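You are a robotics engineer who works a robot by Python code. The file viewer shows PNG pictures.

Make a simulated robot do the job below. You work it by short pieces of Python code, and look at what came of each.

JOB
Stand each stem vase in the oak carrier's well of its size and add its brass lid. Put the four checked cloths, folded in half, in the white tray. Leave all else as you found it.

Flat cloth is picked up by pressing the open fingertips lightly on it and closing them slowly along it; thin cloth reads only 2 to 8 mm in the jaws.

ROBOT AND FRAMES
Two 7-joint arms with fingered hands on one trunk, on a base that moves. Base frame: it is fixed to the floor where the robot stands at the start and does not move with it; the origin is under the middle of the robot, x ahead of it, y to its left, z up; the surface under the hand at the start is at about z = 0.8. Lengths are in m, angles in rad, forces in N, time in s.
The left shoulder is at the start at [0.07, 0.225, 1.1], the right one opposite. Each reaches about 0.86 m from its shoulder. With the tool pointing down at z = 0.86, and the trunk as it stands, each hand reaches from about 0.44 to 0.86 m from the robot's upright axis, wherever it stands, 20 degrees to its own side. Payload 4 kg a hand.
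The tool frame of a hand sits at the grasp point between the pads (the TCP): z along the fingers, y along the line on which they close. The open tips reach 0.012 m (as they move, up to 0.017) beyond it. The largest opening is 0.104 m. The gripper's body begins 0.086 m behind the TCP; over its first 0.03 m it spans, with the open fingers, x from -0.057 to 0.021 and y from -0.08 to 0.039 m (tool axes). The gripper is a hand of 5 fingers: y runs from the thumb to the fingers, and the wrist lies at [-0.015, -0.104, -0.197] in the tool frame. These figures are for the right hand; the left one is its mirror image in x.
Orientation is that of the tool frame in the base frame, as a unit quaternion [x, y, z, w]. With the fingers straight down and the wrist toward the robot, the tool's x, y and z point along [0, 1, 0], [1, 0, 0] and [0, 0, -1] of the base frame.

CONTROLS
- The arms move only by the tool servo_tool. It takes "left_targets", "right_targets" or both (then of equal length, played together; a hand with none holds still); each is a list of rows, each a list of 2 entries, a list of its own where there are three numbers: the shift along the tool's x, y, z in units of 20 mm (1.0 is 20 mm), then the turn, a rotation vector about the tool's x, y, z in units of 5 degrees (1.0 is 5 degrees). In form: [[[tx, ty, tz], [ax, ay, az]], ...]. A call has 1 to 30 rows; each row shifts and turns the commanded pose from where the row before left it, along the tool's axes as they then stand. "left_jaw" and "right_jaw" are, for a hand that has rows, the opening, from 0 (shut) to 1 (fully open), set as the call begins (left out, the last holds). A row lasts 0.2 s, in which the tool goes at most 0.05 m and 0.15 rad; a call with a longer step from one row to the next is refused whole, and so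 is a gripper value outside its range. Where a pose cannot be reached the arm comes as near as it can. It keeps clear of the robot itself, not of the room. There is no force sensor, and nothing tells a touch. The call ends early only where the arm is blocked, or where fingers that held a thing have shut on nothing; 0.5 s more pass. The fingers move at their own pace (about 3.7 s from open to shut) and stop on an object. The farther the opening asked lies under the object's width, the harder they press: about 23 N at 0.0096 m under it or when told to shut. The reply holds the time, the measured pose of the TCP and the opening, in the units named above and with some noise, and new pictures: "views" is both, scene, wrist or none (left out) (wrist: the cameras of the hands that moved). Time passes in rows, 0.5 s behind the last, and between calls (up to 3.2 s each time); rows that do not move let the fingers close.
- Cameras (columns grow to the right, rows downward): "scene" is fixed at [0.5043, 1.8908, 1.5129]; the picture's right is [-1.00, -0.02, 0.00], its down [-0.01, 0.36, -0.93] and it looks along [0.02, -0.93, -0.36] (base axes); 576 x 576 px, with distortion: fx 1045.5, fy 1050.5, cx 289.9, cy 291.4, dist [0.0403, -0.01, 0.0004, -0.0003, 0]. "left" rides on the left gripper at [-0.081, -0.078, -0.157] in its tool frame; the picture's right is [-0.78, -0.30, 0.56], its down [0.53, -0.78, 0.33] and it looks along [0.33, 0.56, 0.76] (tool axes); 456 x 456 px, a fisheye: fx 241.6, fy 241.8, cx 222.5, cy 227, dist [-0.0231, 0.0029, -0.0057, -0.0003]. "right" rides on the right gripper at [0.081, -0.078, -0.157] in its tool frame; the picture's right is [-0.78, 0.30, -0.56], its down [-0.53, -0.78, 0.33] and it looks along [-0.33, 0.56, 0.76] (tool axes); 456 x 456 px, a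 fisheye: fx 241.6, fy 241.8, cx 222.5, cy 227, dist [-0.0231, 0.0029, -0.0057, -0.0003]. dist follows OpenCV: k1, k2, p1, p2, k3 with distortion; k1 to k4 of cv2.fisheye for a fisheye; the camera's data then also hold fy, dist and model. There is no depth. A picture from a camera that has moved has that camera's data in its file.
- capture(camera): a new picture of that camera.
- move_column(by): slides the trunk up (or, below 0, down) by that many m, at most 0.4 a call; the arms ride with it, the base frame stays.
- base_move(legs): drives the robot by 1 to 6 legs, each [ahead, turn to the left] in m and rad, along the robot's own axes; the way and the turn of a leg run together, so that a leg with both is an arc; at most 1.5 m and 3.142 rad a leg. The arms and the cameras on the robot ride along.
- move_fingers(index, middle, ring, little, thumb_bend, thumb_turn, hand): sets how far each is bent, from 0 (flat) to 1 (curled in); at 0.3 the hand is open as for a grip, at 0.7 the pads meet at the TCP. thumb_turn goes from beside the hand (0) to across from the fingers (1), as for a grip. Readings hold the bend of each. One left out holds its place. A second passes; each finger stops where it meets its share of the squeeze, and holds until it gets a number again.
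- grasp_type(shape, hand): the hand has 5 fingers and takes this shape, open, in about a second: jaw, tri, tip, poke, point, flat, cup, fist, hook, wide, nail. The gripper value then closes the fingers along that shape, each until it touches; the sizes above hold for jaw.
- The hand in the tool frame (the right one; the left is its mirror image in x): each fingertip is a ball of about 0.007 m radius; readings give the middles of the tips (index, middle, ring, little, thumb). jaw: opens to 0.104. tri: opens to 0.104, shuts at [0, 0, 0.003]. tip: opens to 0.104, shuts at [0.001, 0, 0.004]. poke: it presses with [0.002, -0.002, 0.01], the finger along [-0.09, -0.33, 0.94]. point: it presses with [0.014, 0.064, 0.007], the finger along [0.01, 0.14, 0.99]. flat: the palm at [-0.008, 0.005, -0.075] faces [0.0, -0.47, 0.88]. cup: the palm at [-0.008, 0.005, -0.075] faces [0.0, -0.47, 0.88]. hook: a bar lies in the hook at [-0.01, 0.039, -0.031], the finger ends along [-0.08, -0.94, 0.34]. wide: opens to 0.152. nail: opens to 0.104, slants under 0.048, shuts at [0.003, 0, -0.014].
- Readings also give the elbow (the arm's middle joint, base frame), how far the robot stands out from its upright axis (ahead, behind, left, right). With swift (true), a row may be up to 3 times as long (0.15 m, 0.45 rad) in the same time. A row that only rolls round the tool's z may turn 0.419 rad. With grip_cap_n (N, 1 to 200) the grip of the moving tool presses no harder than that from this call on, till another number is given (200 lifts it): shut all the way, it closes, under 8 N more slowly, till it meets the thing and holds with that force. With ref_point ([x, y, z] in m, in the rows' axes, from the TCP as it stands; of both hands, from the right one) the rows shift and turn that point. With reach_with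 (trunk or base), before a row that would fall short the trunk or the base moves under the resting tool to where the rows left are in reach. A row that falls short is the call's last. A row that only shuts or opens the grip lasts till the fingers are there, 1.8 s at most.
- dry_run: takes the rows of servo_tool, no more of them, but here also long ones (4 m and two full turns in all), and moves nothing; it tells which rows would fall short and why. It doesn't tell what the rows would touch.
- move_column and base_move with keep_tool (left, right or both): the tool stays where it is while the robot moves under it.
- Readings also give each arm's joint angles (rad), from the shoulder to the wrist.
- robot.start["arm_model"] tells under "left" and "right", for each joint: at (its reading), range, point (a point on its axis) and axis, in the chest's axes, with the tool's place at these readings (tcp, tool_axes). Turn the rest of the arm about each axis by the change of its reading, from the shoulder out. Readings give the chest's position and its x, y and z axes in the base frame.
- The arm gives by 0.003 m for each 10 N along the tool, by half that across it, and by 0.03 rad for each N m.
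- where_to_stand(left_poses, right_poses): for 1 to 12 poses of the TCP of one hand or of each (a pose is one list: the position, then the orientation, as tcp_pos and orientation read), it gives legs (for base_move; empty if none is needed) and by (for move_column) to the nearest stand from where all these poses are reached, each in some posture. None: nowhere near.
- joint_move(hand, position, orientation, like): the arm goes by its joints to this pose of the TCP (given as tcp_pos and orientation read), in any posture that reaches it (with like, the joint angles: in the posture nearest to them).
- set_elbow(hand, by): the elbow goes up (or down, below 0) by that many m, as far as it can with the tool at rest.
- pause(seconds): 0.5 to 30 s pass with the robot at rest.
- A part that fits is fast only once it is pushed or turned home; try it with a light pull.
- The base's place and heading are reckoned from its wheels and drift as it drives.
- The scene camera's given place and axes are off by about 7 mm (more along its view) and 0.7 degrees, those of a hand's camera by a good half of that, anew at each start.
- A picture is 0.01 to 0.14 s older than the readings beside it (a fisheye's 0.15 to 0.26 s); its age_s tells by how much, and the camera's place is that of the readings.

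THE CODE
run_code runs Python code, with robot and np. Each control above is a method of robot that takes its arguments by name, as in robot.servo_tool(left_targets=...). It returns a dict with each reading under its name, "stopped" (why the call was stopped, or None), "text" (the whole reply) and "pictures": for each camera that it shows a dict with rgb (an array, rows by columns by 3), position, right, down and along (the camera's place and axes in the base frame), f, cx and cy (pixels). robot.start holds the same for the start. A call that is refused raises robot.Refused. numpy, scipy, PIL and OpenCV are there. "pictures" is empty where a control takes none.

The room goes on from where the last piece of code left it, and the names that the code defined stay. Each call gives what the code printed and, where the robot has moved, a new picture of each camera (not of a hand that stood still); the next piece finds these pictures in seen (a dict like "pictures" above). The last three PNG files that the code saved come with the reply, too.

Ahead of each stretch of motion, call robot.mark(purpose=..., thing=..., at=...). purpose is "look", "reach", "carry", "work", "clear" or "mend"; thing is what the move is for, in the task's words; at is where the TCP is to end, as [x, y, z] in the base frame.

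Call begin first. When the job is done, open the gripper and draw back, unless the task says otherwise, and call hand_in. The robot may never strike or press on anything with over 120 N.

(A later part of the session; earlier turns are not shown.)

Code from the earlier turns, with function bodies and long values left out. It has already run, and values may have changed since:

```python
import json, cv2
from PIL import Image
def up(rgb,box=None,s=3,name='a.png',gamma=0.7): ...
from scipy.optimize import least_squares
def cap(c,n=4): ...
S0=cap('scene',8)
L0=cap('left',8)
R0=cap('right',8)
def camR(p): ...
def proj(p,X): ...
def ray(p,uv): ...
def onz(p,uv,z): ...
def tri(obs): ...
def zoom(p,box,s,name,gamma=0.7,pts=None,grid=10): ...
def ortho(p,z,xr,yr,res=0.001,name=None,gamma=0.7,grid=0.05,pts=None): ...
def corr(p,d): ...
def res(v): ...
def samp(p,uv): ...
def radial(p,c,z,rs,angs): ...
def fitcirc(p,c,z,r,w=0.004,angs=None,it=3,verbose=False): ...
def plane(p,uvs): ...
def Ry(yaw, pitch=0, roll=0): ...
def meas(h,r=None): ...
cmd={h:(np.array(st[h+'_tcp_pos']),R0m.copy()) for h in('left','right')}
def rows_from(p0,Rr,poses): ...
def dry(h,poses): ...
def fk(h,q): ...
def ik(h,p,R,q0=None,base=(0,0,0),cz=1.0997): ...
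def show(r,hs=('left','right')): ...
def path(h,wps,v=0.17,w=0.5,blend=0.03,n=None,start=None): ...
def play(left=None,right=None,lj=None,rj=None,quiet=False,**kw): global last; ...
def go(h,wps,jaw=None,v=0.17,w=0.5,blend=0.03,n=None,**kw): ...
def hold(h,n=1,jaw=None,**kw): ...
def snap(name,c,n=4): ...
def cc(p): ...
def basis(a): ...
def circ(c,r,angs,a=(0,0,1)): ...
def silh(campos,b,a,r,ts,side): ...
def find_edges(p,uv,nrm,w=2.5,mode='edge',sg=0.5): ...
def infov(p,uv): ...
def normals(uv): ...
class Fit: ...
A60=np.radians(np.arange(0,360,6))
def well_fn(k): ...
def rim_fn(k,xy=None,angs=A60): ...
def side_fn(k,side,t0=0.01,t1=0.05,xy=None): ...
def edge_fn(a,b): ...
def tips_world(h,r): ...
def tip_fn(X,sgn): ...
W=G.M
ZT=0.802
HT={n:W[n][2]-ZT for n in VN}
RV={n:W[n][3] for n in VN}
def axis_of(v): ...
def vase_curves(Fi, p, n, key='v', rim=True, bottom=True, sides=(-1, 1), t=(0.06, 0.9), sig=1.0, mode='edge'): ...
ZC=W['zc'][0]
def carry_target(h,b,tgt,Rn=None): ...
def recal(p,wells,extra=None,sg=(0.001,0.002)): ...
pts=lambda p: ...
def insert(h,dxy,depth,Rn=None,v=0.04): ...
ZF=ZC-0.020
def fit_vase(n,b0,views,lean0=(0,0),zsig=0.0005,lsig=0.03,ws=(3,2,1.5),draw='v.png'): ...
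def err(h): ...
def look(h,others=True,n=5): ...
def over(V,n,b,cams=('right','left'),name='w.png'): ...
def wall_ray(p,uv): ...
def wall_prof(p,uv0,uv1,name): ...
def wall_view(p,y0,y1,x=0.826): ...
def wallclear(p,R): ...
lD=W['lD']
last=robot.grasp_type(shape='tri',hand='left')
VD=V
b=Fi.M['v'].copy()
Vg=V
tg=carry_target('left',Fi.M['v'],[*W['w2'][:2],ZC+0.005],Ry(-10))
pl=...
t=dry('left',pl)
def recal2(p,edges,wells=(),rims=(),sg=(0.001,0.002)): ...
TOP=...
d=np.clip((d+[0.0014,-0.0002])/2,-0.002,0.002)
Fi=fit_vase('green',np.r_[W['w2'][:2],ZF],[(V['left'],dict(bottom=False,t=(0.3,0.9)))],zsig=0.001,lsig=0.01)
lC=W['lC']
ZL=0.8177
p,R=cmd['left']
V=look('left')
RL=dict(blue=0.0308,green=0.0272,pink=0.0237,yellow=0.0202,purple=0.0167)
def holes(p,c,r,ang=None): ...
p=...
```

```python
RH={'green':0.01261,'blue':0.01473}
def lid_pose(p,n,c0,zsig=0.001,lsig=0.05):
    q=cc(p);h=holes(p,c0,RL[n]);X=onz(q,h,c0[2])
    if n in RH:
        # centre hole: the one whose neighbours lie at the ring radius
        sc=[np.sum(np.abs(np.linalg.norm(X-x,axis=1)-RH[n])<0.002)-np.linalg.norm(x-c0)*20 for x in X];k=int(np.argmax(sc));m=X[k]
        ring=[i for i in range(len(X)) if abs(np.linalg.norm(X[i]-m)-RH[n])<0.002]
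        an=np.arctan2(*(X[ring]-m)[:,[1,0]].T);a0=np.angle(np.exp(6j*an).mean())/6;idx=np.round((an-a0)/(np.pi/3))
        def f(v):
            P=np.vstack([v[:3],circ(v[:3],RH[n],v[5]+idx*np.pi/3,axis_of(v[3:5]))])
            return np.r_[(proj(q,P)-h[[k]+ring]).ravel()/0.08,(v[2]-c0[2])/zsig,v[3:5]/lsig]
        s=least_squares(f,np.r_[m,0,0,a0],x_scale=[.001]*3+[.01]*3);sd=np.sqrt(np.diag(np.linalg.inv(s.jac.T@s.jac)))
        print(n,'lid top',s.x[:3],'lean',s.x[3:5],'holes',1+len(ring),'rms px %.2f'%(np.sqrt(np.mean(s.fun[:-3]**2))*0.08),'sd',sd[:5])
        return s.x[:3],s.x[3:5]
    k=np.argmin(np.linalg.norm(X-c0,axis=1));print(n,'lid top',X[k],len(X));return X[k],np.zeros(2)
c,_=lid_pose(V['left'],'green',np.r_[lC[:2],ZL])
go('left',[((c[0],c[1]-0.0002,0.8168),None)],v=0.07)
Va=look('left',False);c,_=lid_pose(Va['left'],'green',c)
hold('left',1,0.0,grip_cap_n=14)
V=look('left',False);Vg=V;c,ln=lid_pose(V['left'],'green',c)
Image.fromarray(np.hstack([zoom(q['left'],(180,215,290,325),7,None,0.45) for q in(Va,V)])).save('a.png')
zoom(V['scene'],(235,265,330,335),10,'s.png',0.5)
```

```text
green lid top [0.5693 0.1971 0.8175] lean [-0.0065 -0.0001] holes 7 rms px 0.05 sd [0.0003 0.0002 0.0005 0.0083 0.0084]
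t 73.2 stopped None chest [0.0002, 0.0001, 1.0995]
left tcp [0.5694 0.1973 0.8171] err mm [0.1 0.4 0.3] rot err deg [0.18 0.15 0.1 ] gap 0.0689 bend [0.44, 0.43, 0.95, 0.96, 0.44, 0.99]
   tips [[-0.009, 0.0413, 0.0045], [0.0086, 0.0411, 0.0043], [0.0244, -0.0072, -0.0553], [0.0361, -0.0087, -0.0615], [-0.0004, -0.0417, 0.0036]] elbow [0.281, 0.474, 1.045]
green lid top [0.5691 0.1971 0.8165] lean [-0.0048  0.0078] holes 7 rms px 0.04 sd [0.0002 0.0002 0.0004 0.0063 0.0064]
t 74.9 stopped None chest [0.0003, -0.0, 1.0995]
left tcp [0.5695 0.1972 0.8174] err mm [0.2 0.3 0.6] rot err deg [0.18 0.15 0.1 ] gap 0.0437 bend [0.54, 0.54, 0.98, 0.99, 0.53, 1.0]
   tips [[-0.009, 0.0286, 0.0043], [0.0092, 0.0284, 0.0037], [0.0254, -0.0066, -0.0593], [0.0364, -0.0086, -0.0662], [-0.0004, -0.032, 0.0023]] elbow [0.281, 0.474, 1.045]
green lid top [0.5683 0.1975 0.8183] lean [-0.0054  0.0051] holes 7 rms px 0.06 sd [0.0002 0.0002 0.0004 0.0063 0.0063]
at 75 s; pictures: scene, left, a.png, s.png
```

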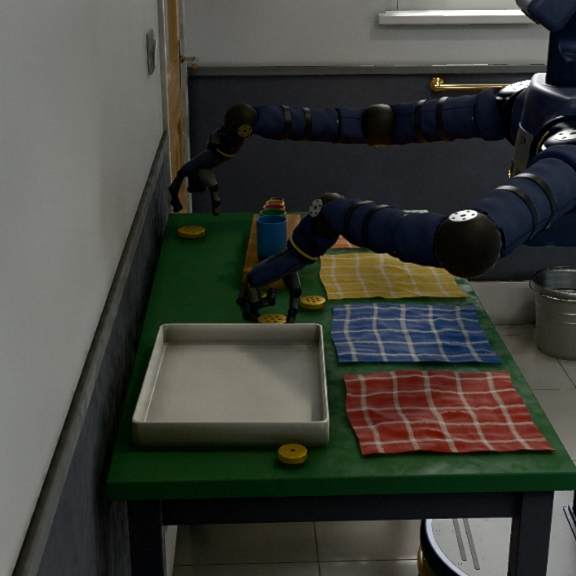

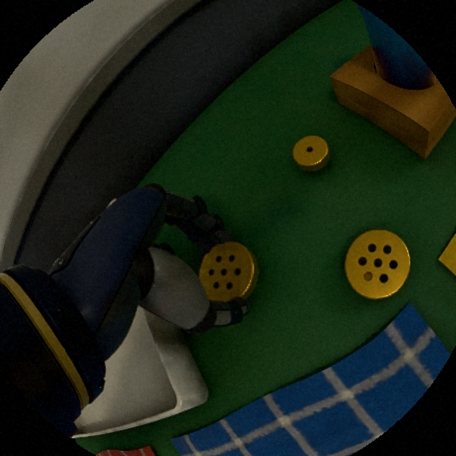

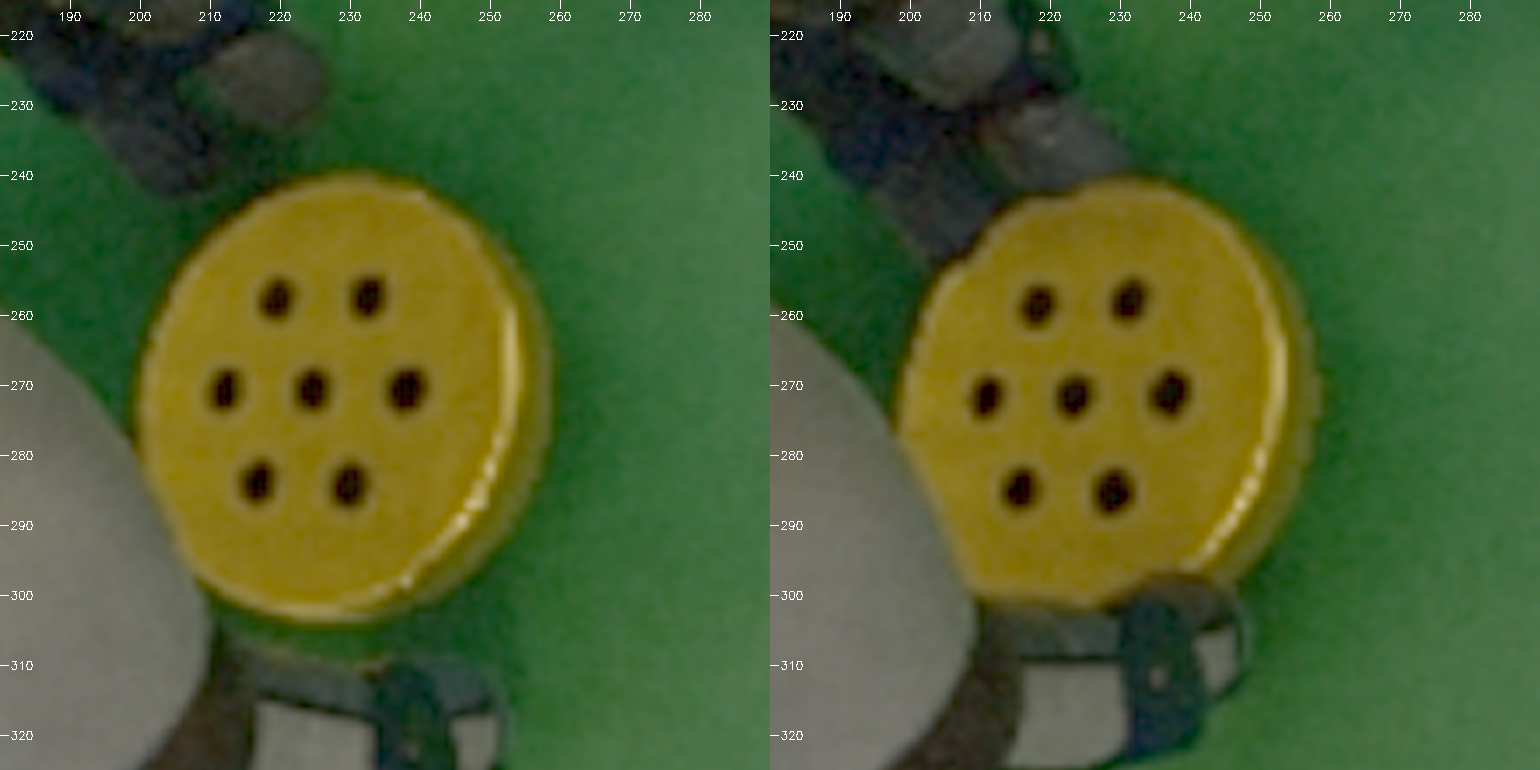

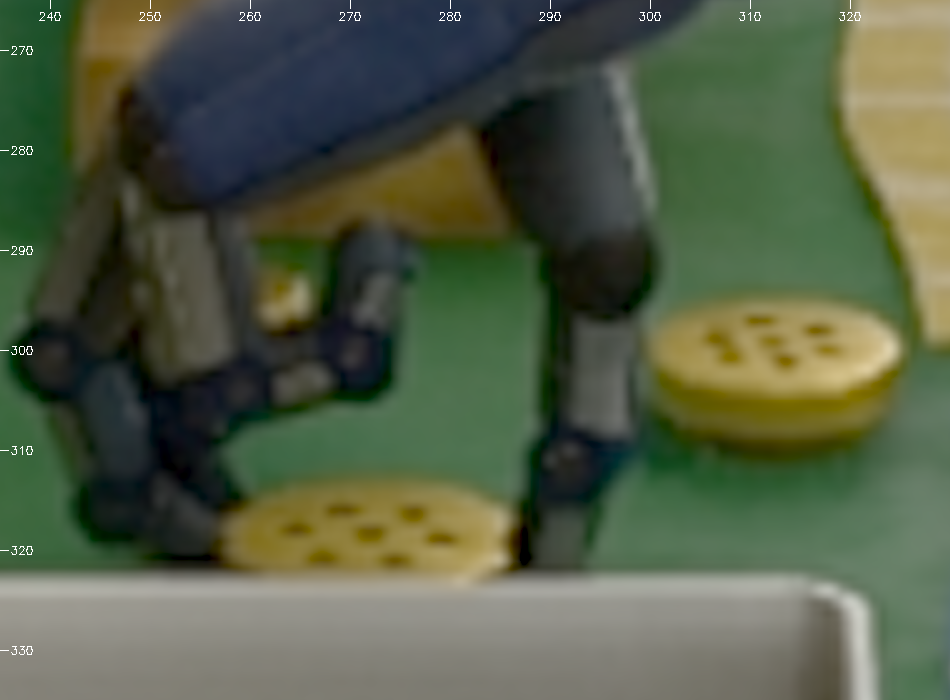

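```python
TOP['green']=np.array([0.5785,-0.1247,0.9147])
tg=carry_target('left',c,TOP['green']+[0,0,0.0205])
robot.mark(purpose='carry',thing='brass lid of the green vase',at=[tg[0],tg[1],tg[2]-0.011])
p=cmd['left'][0]
go('left',[(p+[0,0,0.05],None),((0.575,0.07,0.962),None),((tg[0],tg[1],0.962),None),(tg,None)],v=0.16,blend=0.035)
V=look('left',False)
c,ln=lid_pose(V['left'],'green',TOP['green']+[0,0,0.0205])
def fit_rim(p,n,top,angs,draw='w.png',extra=None,tside=(0.45,0.9),sides=(-1,1)):
    """top centre of a standing vase from its free rim arc and its sides"""
    Fi=Fit({'t':top[:2]})
    z=top[2]
    Fi.add(p,lambda M,cp:circ([*M['t'],z],RV[n]-0.0013,np.arctan2(cp[1]-top[1],cp[0]-top[0])+np.radians(angs)),'ridge',1.2,thr=0.7,tag='rim')
    for sd in sides: Fi.add(p,(lambda sd:lambda M,cp:silh(cp,np.r_[M['t'],z-HT[n]],(0,0,1),RV[n],np.linspace(tside[0]*HT[n],tside[1]*HT[n],20),sd))(sd),sig=1.5,tag='side')
    Fi.pri.append(lambda M:(M['t']-top[:2])/0.0015)
    Fi.solve(ws=(2,1.5));print(n,'vase top',Fi.M['t'],'sd',Fi.sd['t'])
    if draw:
        u=proj(cc(p),top)[0].astype(int);Fi.draw(p,draw,(u[0]-60,u[1]-55,u[0]+60,u[1]+55),8,0.5)
    return np.r_[Fi.M['t'],z]
tp=fit_rim(V['left'],'green',TOP['green'],np.linspace(-50,50,30))
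print('off',tp-c)
zoom(V['scene'],(240,175,310,235),14,'s.png',0.5)
```

```text
t 78.5 stopped None chest [0.0003, -0.0003, 1.0952]
left tcp [ 0.5787 -0.1253  0.9337] err mm [-0.8 -0.1  0. ] rot err deg [0.18 0.15 0.1 ] gap 0.0431 bend [0.54, 0.54, 1.0, 1.0, 0.53, 1.0]
   tips [[-0.009, 0.0286, 0.0043], [0.0092, 0.0284, 0.0037], [0.0252, -0.0053, -0.0649], [0.0368, -0.0053, -0.0706], [-0.0004, -0.032, 0.0023]] elbow [0.4, 0.207, 1.104]
green lid top [ 0.577  -0.1252  0.9351] lean [-0.0016  0.0215] holes 7 rms px 0.03 sd [0.0002 0.0002 0.0004 0.0062 0.0062]
green vase top [ 0.5772 -0.125 ] sd [0.0003 0.0003]
off [ 0.0002  0.0002 -0.0204]
at 79 s; pictures: scene, left, w.png, s.png
```

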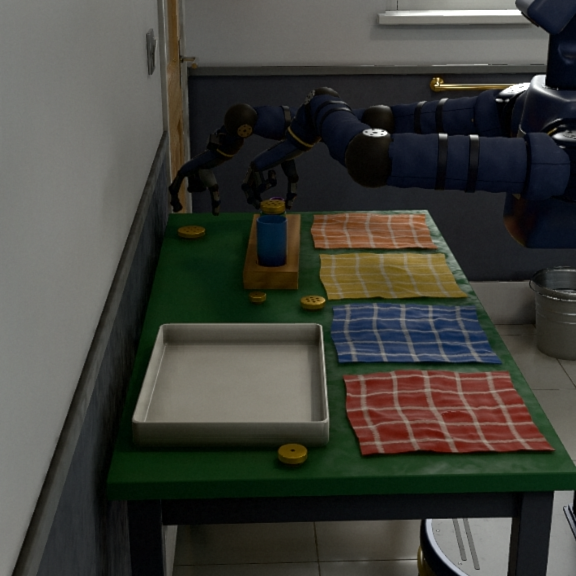

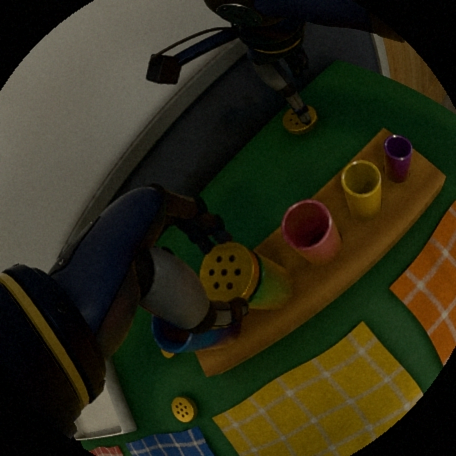

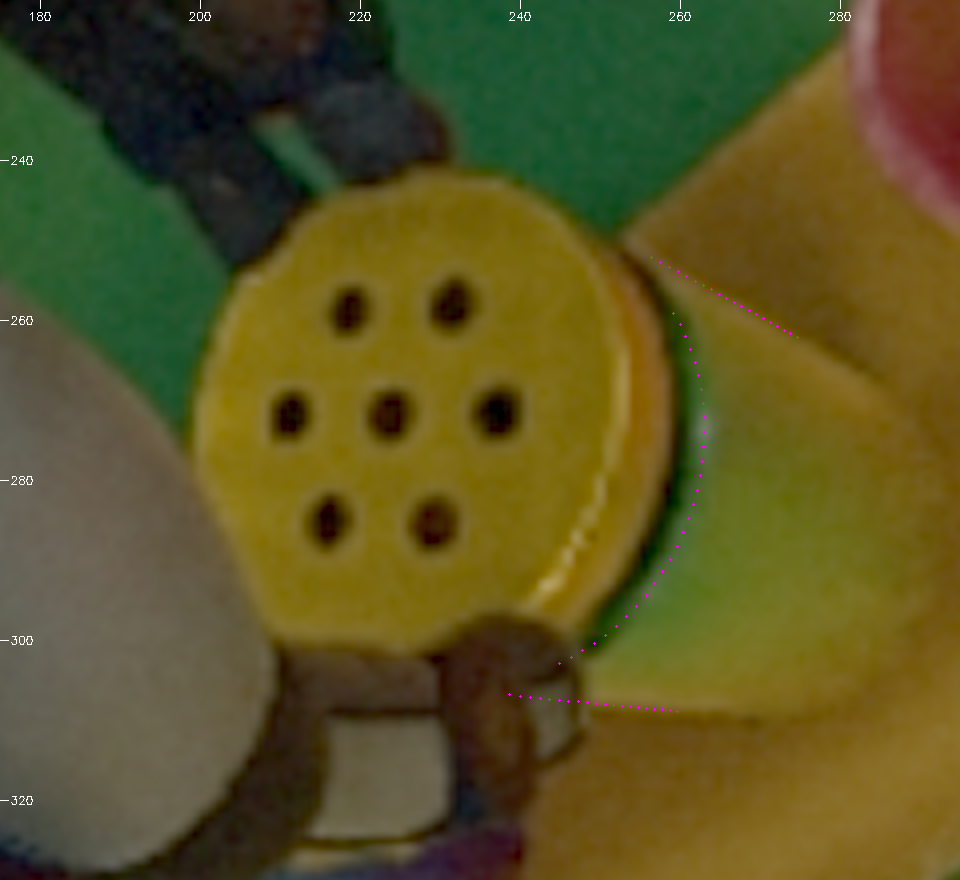

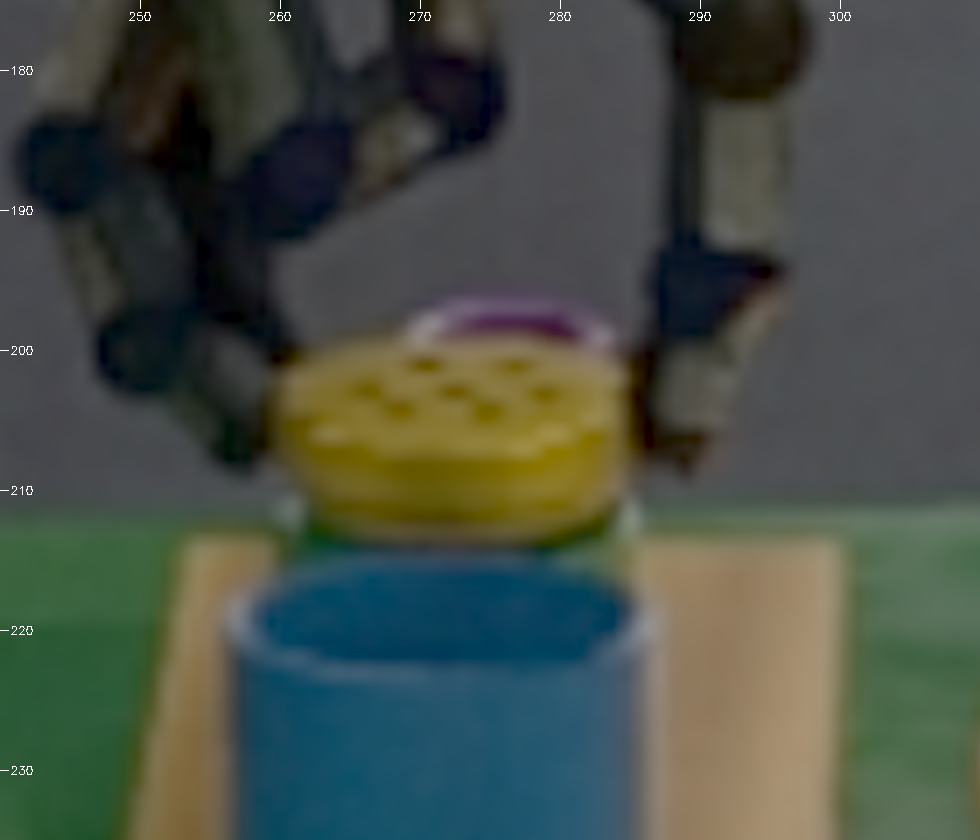

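```python
insert('left',[0.0001,0.0004],0.012,v=0.025)
V=look('left',False)
c,ln=lid_pose(V['left'],'green',c-[0,0,0.0115])
print('lid top over rim',c-tp)
zoom(V['left'],(180,215,310,325),8,'l.png',0.5)
zoom(V['scene'],(240,175,310,235),14,'s.png',0.5)
```

```text
t 80.0 stopped None chest [0.0001, -0.0001, 1.0953]
left tcp [ 0.5793 -0.1247  0.9231] err mm [-0.3  0.1  1.4] rot err deg [0.09 0.07 0.18] gap 0.0433 bend [0.54, 0.54, 1.0, 1.0, 0.53, 1.0]
   tips [[-0.009, 0.0286, 0.0043], [0.0092, 0.0284, 0.0037], [0.0252, -0.0053, -0.0649], [0.0368, -0.0053, -0.0706], [-0.0004, -0.032, 0.0023]] elbow [0.4, 0.207, 1.098]
green lid top [ 0.5777 -0.1246  0.9245] lean [-0.0099  0.0129] holes 7 rms px 0.03 sd [0.0002 0.0002 0.0004 0.0063 0.0063]
lid top over rim [0.0005 0.0004 0.0098]
at 80 s; pictures: scene, left, l.png, s.png
```

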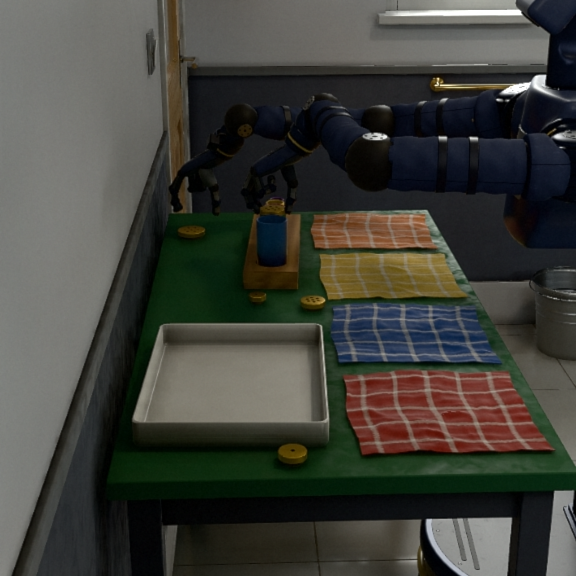

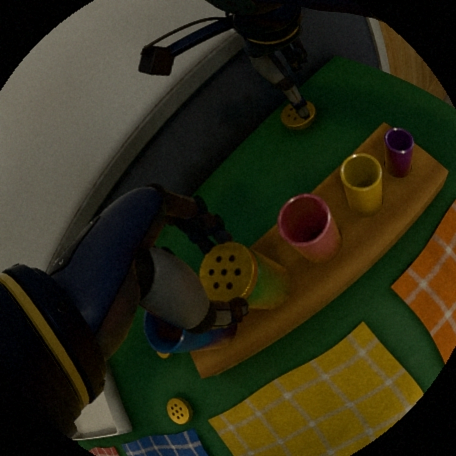

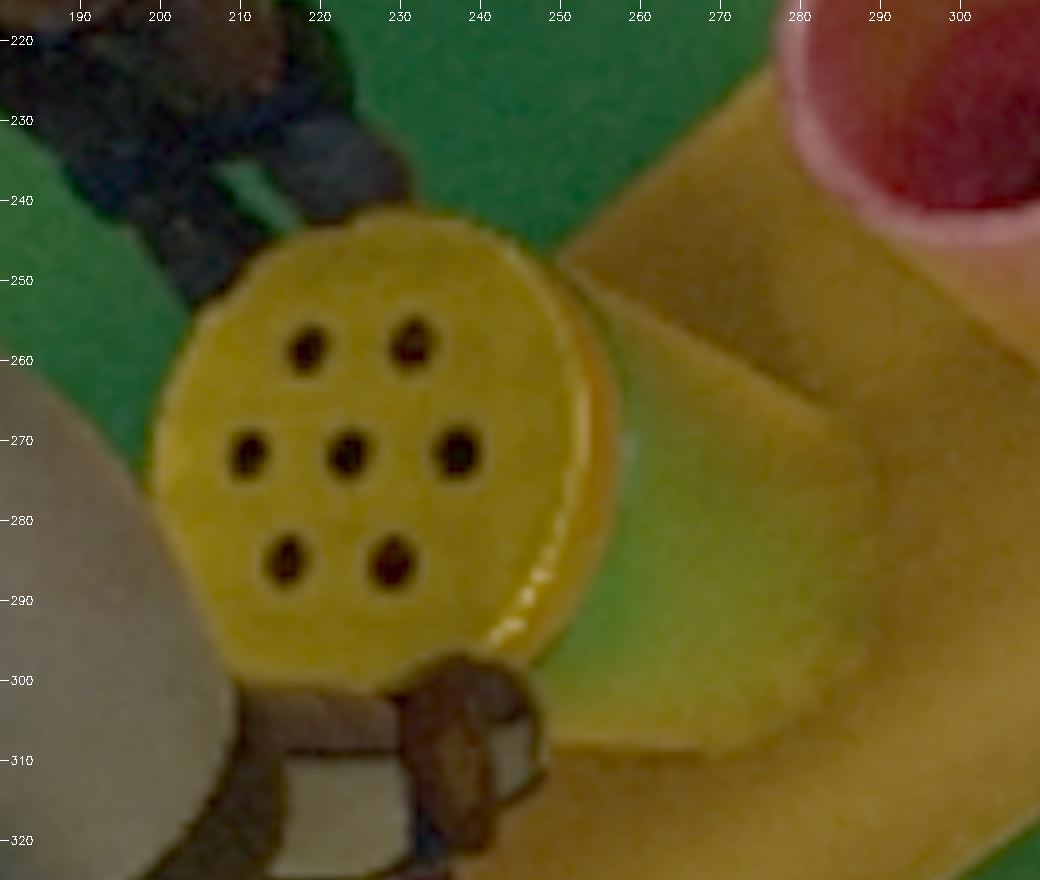

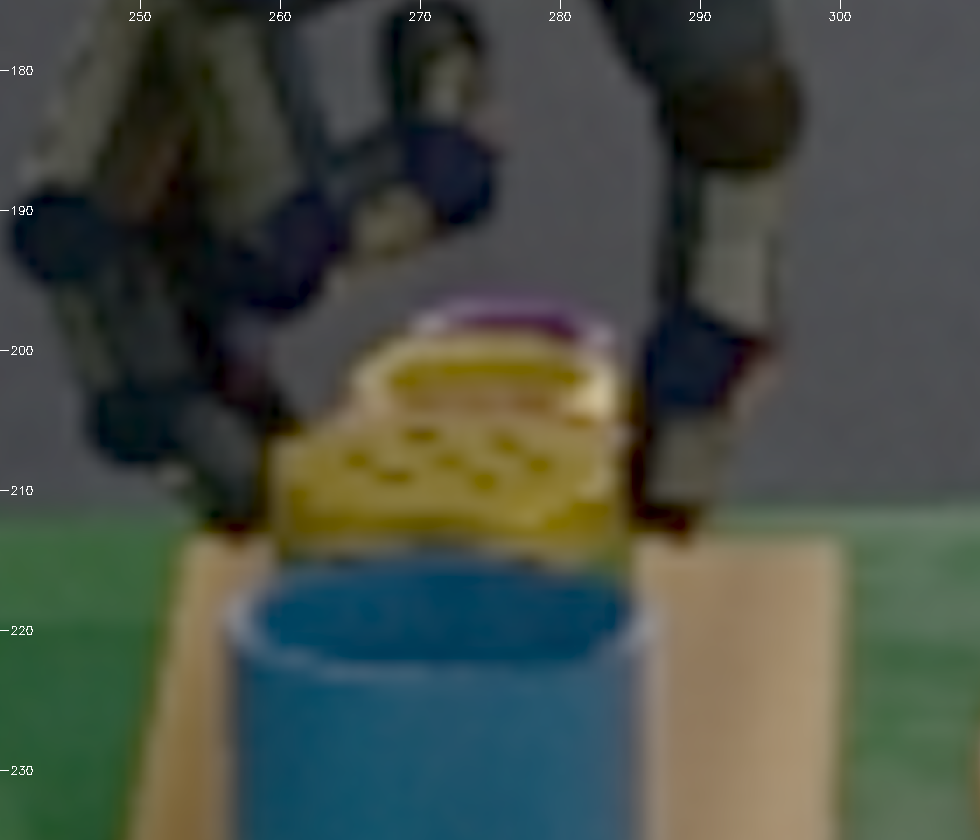

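```python
for yaw in(-20,-30,-40,-50,-60):
    for pit in(0,5):
        print(yaw,pit,dry('left',[((0.578,-0.125,0.96),Ry(-10)),((0.578,-0.266,0.945),Ry(yaw,pit)),((0.578,-0.266,0.903),Ry(yaw,pit))])[:330].replace('\n',' | '))
lE=onz(cc(S0),[(292.3,450.0)],ZL)[0];print(lE, onz(cc(S0),[(135,446.3),(326,446.3)],ZT))
print(dry('left',[((0.578,-0.125,0.96),Ry(-10)),((0.55,0.3,0.95),Ry(0)),((lE[0],lE[1],0.9),Ry(0)),((lE[0],lE[1],0.816),Ry(0))])[:200])
```

```text
-20 0 left hand would fall short: row 2, 3 (row 2: the arm would meet the robot's body; short by 0.018 m and 0.017 rad; no clear posture reaches the last pose from here; it does with the base 0.1 m ahead and 0.0 to the left; it does with the tool turned by [-0.087, -0.244, 0.0] rad about the base axes; with reach_with the robot looks 
-20 5 left hand would fall short: row 2, 3 (row 2: the arm would meet the robot's body; short by 0.012 m and 0.017 rad; no clear posture reaches the last pose from here; it does with the base 0.1 m ahead and 0.0 to the left; it does with the tool turned by [-0.087, -0.244, 0.0] rad about the base axes; with reach_with the robot looks 
-30 0 left hand would fall short: row 2, 3 (row 2: the arm would meet the other arm; short by 0.016 m and 0.035 rad; no clear posture reaches the last pose from here; it does with the base 0.1 m ahead and 0.0 to the left; it does with the tool turned by [0.07, -0.244, 0.0] rad about the base axes; with reach_with the robot looks for a
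-30 5 left hand would fall short: row 2 (row 2: the arm would meet the other arm; short by 0.012 m and 0.035 rad; another posture of the arm reaches the last pose; with reach_with the robot looks for a place from which the rows are in reach) | left fingertips at the last pose, as now bent (base frame): [[0.597, -0.288, 0.902], [0.606, -
-40 0 left hand would fall short: row 2 (row 2: the arm would meet the other arm; short by 0.018 m and 0.07 rad; another posture of the arm reaches the last pose; with reach_with the robot looks for a place from which the rows are in reach) | left fingertips at the last pose, as now bent (base frame): [[0.593, -0.291, 0.899], [0.605, -0
-40 5 left hand would fall short: row 2 (row 2: the arm would meet the other arm; short by 0.013 m and 0.052 rad; another posture of the arm reaches the last pose; with reach_with the robot looks for a place from which the rows are in reach) | left fingertips at the last pose, as now bent (base frame): [[0.593, -0.291, 0.902], [0.605, -
-50 0 left hand would fall short: row 2 (row 2: the arm would meet the other arm; short by 0.019 m and 0.087 rad; another posture of the arm reaches the last pose; with reach_with the robot looks for a place from which the rows are in reach) | left fingertips at the last pose, as now bent (base frame): [[0.589, -0.293, 0.899], [0.602, -
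-50 5 left hand would fall short: row 2 (row 2: the arm would meet the other arm; short by 0.014 m and 0.07 rad; another posture of the arm reaches the last pose; with reach_with the robot looks for a place from which the rows are in reach) | left fingertips at the last pose, as now bent (base frame): [[0.589, -0.293, 0.902], [0.602, -0
-60 0 left hand would fall short: row 2 (row 2: the arm would meet the other arm; short by 0.019 m and 0.122 rad; another posture of the arm reaches the last pose; with reach_with the robot looks for a place from which the rows are in reach) | left fingertips at the last pose, as now bent (base frame): [[0.584, -0.295, 0.899], [0.599, -
-60 5 left hand would fall short: row 2 (row 2: the arm would meet the other arm; short by 0.014 m and 0.087 rad; another posture of the arm reaches the last pose; with reach_with the robot looks for a place from which the rows are in reach) | left fingertips at the last pose, as now bent (base frame): [[0.584, -0.295, 0.902], [0.599, -
[0.5262 0.6575 0.8177] [[0.7428 0.6228 0.802 ]
 [0.4805 0.6187 0.802 ]]
every row is in reach
left fingertips at the last pose, as now bent (base frame): [[0.554, 0.649, 0.813], [0.554, 0.667, 0.813], [0.521, 0.683, 0.882], [0.521, 0.695, 0.888], [0.494, 0.658, 0.814]]
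at 80 s; pictures: scene
```

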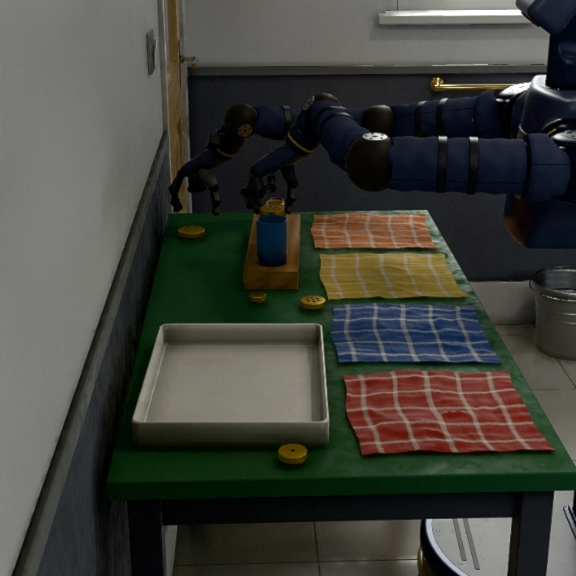

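```python
robot.mark(purpose='clear',thing='brass lid of the green vase',at=[0.579,-0.125,0.965])
p,R=cmd['left']
play(left=[(p,R)],lj=0.58)
cD,_=lid_pose(VD['right'],'blue',np.r_[lD[:2],ZL])
robot.mark(purpose='reach',thing='brass lids of the blue and the yellow vase',at=[cD[0],cD[1],0.8165])
pl=path('left',[(p+[0,0,0.048],None),((0.57,0.1,0.972),Ry(-5)),((lE[0],lE[1],0.92),Ry(0)),((lE[0],lE[1],0.862),None)],v=0.21,blend=0.04)
pr=path('right',[((cD[0]-0.0005,cD[1],0.842),None),((cD[0]-0.0005,cD[1],0.8163),None)],v=0.06,blend=0.01)
play(left=pl,right=[cmd['right']]*(len(pl)-len(pr))+pr,lj=0.5)
Va=look('right');c,_=lid_pose(Va['right'],'blue',cD)
cE,_=lid_pose(Va['left'],'yellow',lE)
zoom(Va['left'],(170,200,330,340),7,'l.png',0.5)
zoom(Va['scene'],(160,180,320,260),9,'s.png',0.5)
```

```text
t 81.5 stopped None chest [0.0002, -0.0001, 1.0952]
left tcp [ 0.579  -0.1247  0.9219] err mm [-0.6  0.1  0.2] rot err deg [0.18 0.15 0.1 ] gap 0.0606 bend [0.47, 0.47, 0.96, 0.97, 0.47, 1.0]
   tips [[-0.0084, 0.0374, 0.0035], [0.0088, 0.0378, 0.0046], [0.0256, -0.0069, -0.0555], [0.037, -0.0081, -0.0629], [-0.0006, -0.0384, 0.0032]] elbow [0.4, 0.207, 1.097]
blue lid top [ 0.7662 -0.3182  0.8169] lean [ 0.0016 -0.0003] holes 7 rms px 0.06 sd [0.0002 0.0003 0.0005 0.0076 0.0073]
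t 86.8 stopped None chest [0.0003, 0.0002, 1.0955]
left tcp [0.5257 0.6577 0.8618] err mm [-0.5  0.2 -0.2] rot err deg [ 0.08 -0.08  0.  ] gap 0.0519 bend [0.5, 0.5, 0.95, 0.96, 0.5, 1.0]
   tips [[-0.0094, 0.0328, 0.0035], [0.0093, 0.0329, 0.0043], [0.0253, -0.0074, -0.055], [0.0353, -0.0081, -0.062], [0.0007, -0.0335, 0.0031]] elbow [0.137, 0.549, 1.083]
right tcp [ 0.7659 -0.3176  0.8165] err mm [0.2 0.6 0.2] rot err deg [ 0.16 -0.03 -0.2 ] gap 0.0767 bend [0.41, 0.41, 0.95, 0.96, 0.4, 0.99]
   tips [[0.0091, 0.0449, 0.0046], [-0.0077, 0.045, 0.004], [-0.0248, -0.0061, -0.0562], [-0.0364, -0.008, -0.0622], [0.0004, -0.0467, 0.0032]] elbow [0.359, -0.364, 1.015]
blue lid top [ 0.7658 -0.3181  0.8178] lean [ 0.0001 -0.0091] holes 7 rms px 0.03 sd [0.0001 0.0002 0.0004 0.0052 0.0051]
yellow lid top [0.5258 0.6576 0.8177] 1
at 87 s; pictures: scene, right, left, l.png, s.png
```

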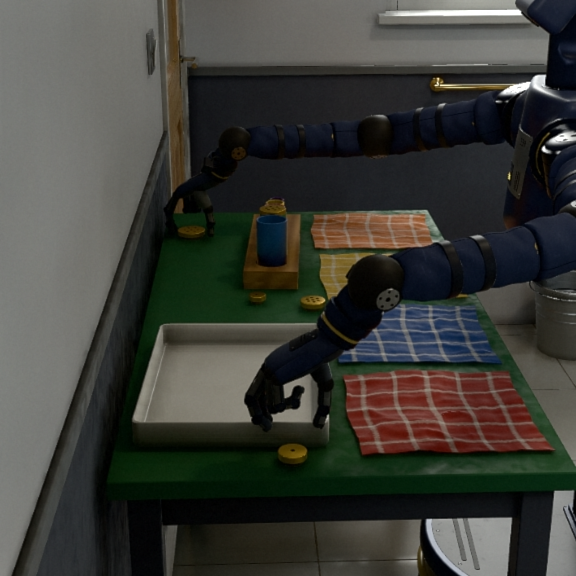

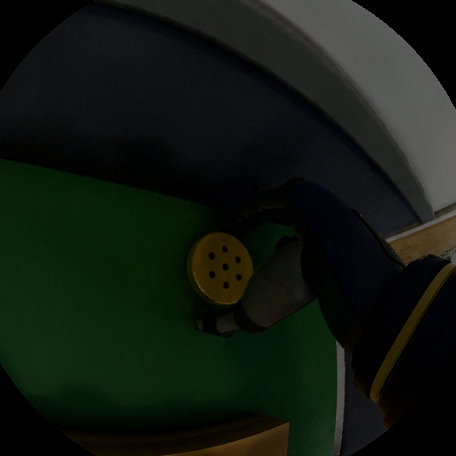

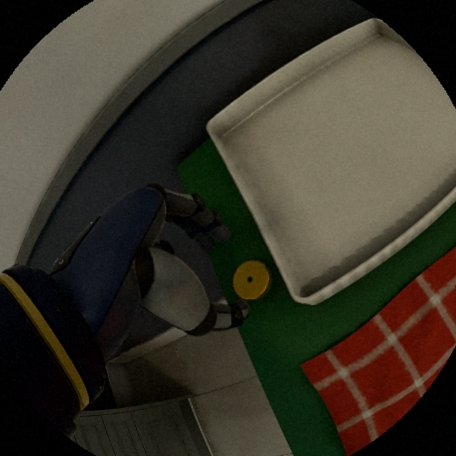

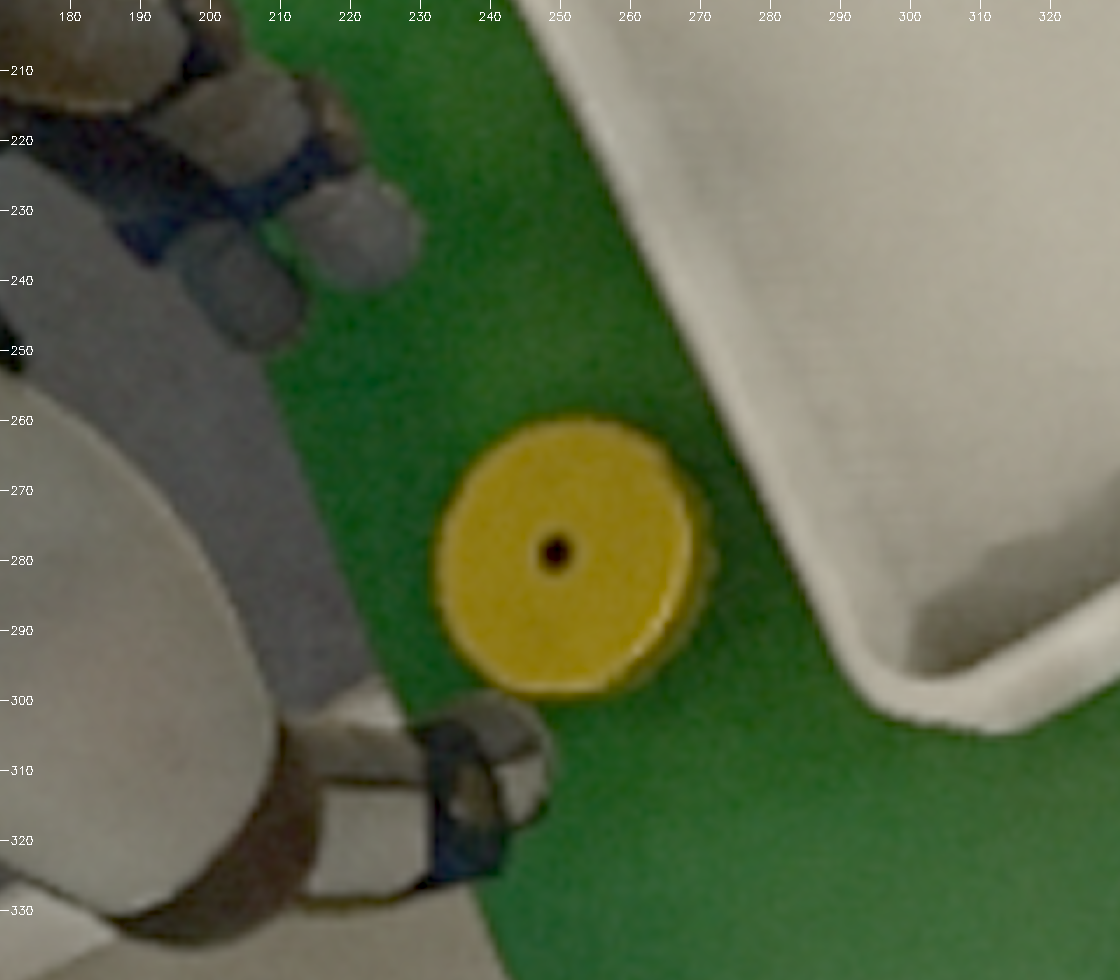

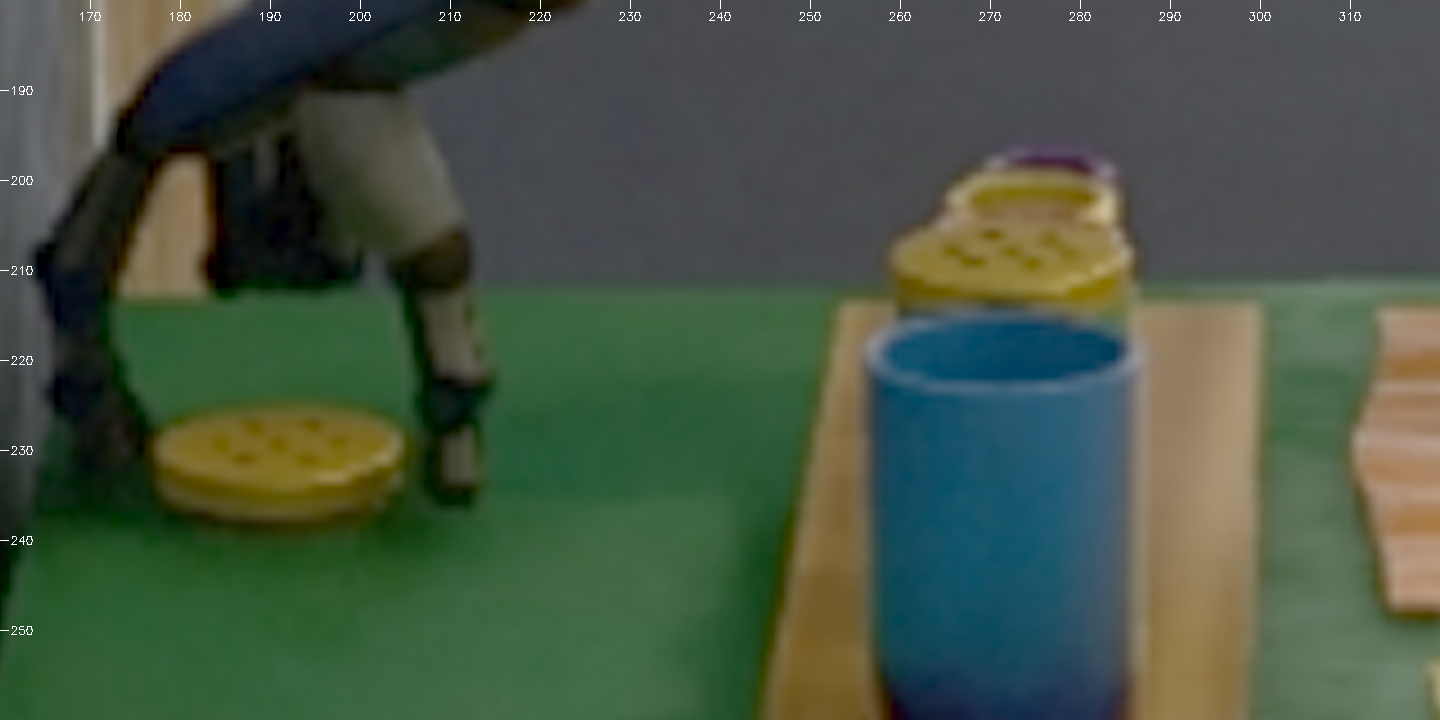

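```python
pl=path('left',[((cE[0]+0.0002,cE[1]-0.0002,0.8171),None)],v=0.06)
p,R=cmd['right']
play(left=pl,right=[(p+[0,-0.0004,0],R)]*len(pl),rj=0.0,grip_cap_n=14)
V=look('right');c,ln=lid_pose(V['right'],'blue',c);cE,_=lid_pose(V['left'],'yellow',cE)
assert 0.045<last['right_finger_gap']<0.058 and np.abs(ln).max()<0.04
tg=carry_target('right',c,TOP['blue']+[0,0,0.0205],Ry(0))
robot.mark(purpose='carry',thing='brass lid of the blue vase',at=[tg[0],tg[1],tg[2]-0.011])
p=cmd['right'][0]
pr=path('right',[(p+[-0.003,0,0.025],None),((0.70,-0.2,0.93),Ry(-10)),((0.63,-0.07,0.972),Ry(0)),((tg[0],tg[1],0.972),None),(tg,None)],v=0.16,blend=0.035)
play(right=pr,left=[cmd['left']],lj=0.0)
V=look('right')
c,ln=lid_pose(V['right'],'blue',TOP['blue']+[0,0,0.0205])
tp=fit_rim(V['right'],'blue',TOP['blue'],np.linspace(-50,50,30))
print('off',tp-c)
cE,_=lid_pose(V['left'],'yellow',cE)
zoom(V['scene'],(240,185,310,245),14,'s.png',0.5)
zoom(V['scene'],(250,410,340,480),11,'t.png',0.5)
```

```text
t 88.5 stopped None chest [0.0002, 0.0003, 1.0955]
left tcp [0.526  0.6585 0.8167] err mm [ 0.   1.1 -0.4] rot err deg [ 0.24 -0.08  0.16] gap 0.0519 bend [0.5, 0.5, 0.95, 0.96, 0.5, 1.0]
   tips [[-0.0094, 0.0328, 0.0035], [0.0093, 0.0329, 0.0043], [0.0253, -0.0074, -0.055], [0.0353, -0.0081, -0.062], [0.0007, -0.0335, 0.0031]] elbow [0.143, 0.547, 1.073]
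right tcp [ 0.766  -0.3184  0.8165] err mm [0.3 0.2 0.2] rot err deg [ 0.16 -0.03 -0.2 ] gap 0.0508 bend [0.51, 0.51, 0.98, 0.99, 0.5, 1.0]
   tips [[0.009, 0.0322, 0.0042], [-0.009, 0.032, 0.0042], [-0.0257, -0.0076, -0.0602], [-0.0356, -0.0068, -0.0654], [0.0, -0.0357, 0.0029]] elbow [0.359, -0.364, 1.015]
blue lid top [ 0.7652 -0.3176  0.8179] lean [-0.0019 -0.005 ] holes 7 rms px 0.04 sd [0.0001 0.0002 0.0004 0.0053 0.0052]
yellow lid top [0.5253 0.6575 0.8177] 1
t 92.1 stopped None chest [0.0002, 0.0002, 1.0955]
left tcp [0.5258 0.6585 0.8171] err mm [-0.2  1.1  0. ] rot err deg [ 0.08 -0.08  0.16] gap 0.0307 bend [0.59, 0.59, 1.0, 1.0, 0.57, 1.0]
   tips [[-0.0071, 0.0212, 0.0035], [0.0081, 0.0213, 0.0044], [0.0245, -0.0039, -0.0665], [0.0367, -0.0049, -0.0711], [-0.0002, -0.0243, 0.0028]] elbow [0.143, 0.547, 1.073]
right tcp [ 0.5791 -0.0442  0.9431] err mm [ 0.5 -0.2 -0.1] rot err deg [-0.08 -0.08 -0.16] gap 0.0496 bend [0.51, 0.52, 1.0, 1.0, 0.5, 1.0]
   tips [[0.009, 0.0316, 0.0041], [-0.0077, 0.0309, 0.0038], [-0.0248, -0.0054, -0.0657], [-0.0375, -0.0065, -0.0703], [0.0, -0.0357, 0.0029]] elbow [0.376, -0.336, 1.04]
blue lid top [ 0.5778 -0.0436  0.9444] lean [-0.0077  0.011 ] holes 7 rms px 0.03 sd [0.0002 0.0002 0.0004 0.0053 0.0053]
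blue vase top [ 0.5771 -0.0431] sd [0.0003 0.0003]
off [-0.0006  0.0005 -0.0201]
yellow lid top [0.5253 0.6579 0.8177] 2
at 92 s; pictures: scene, right, left, w.png, s.png, t.png
```

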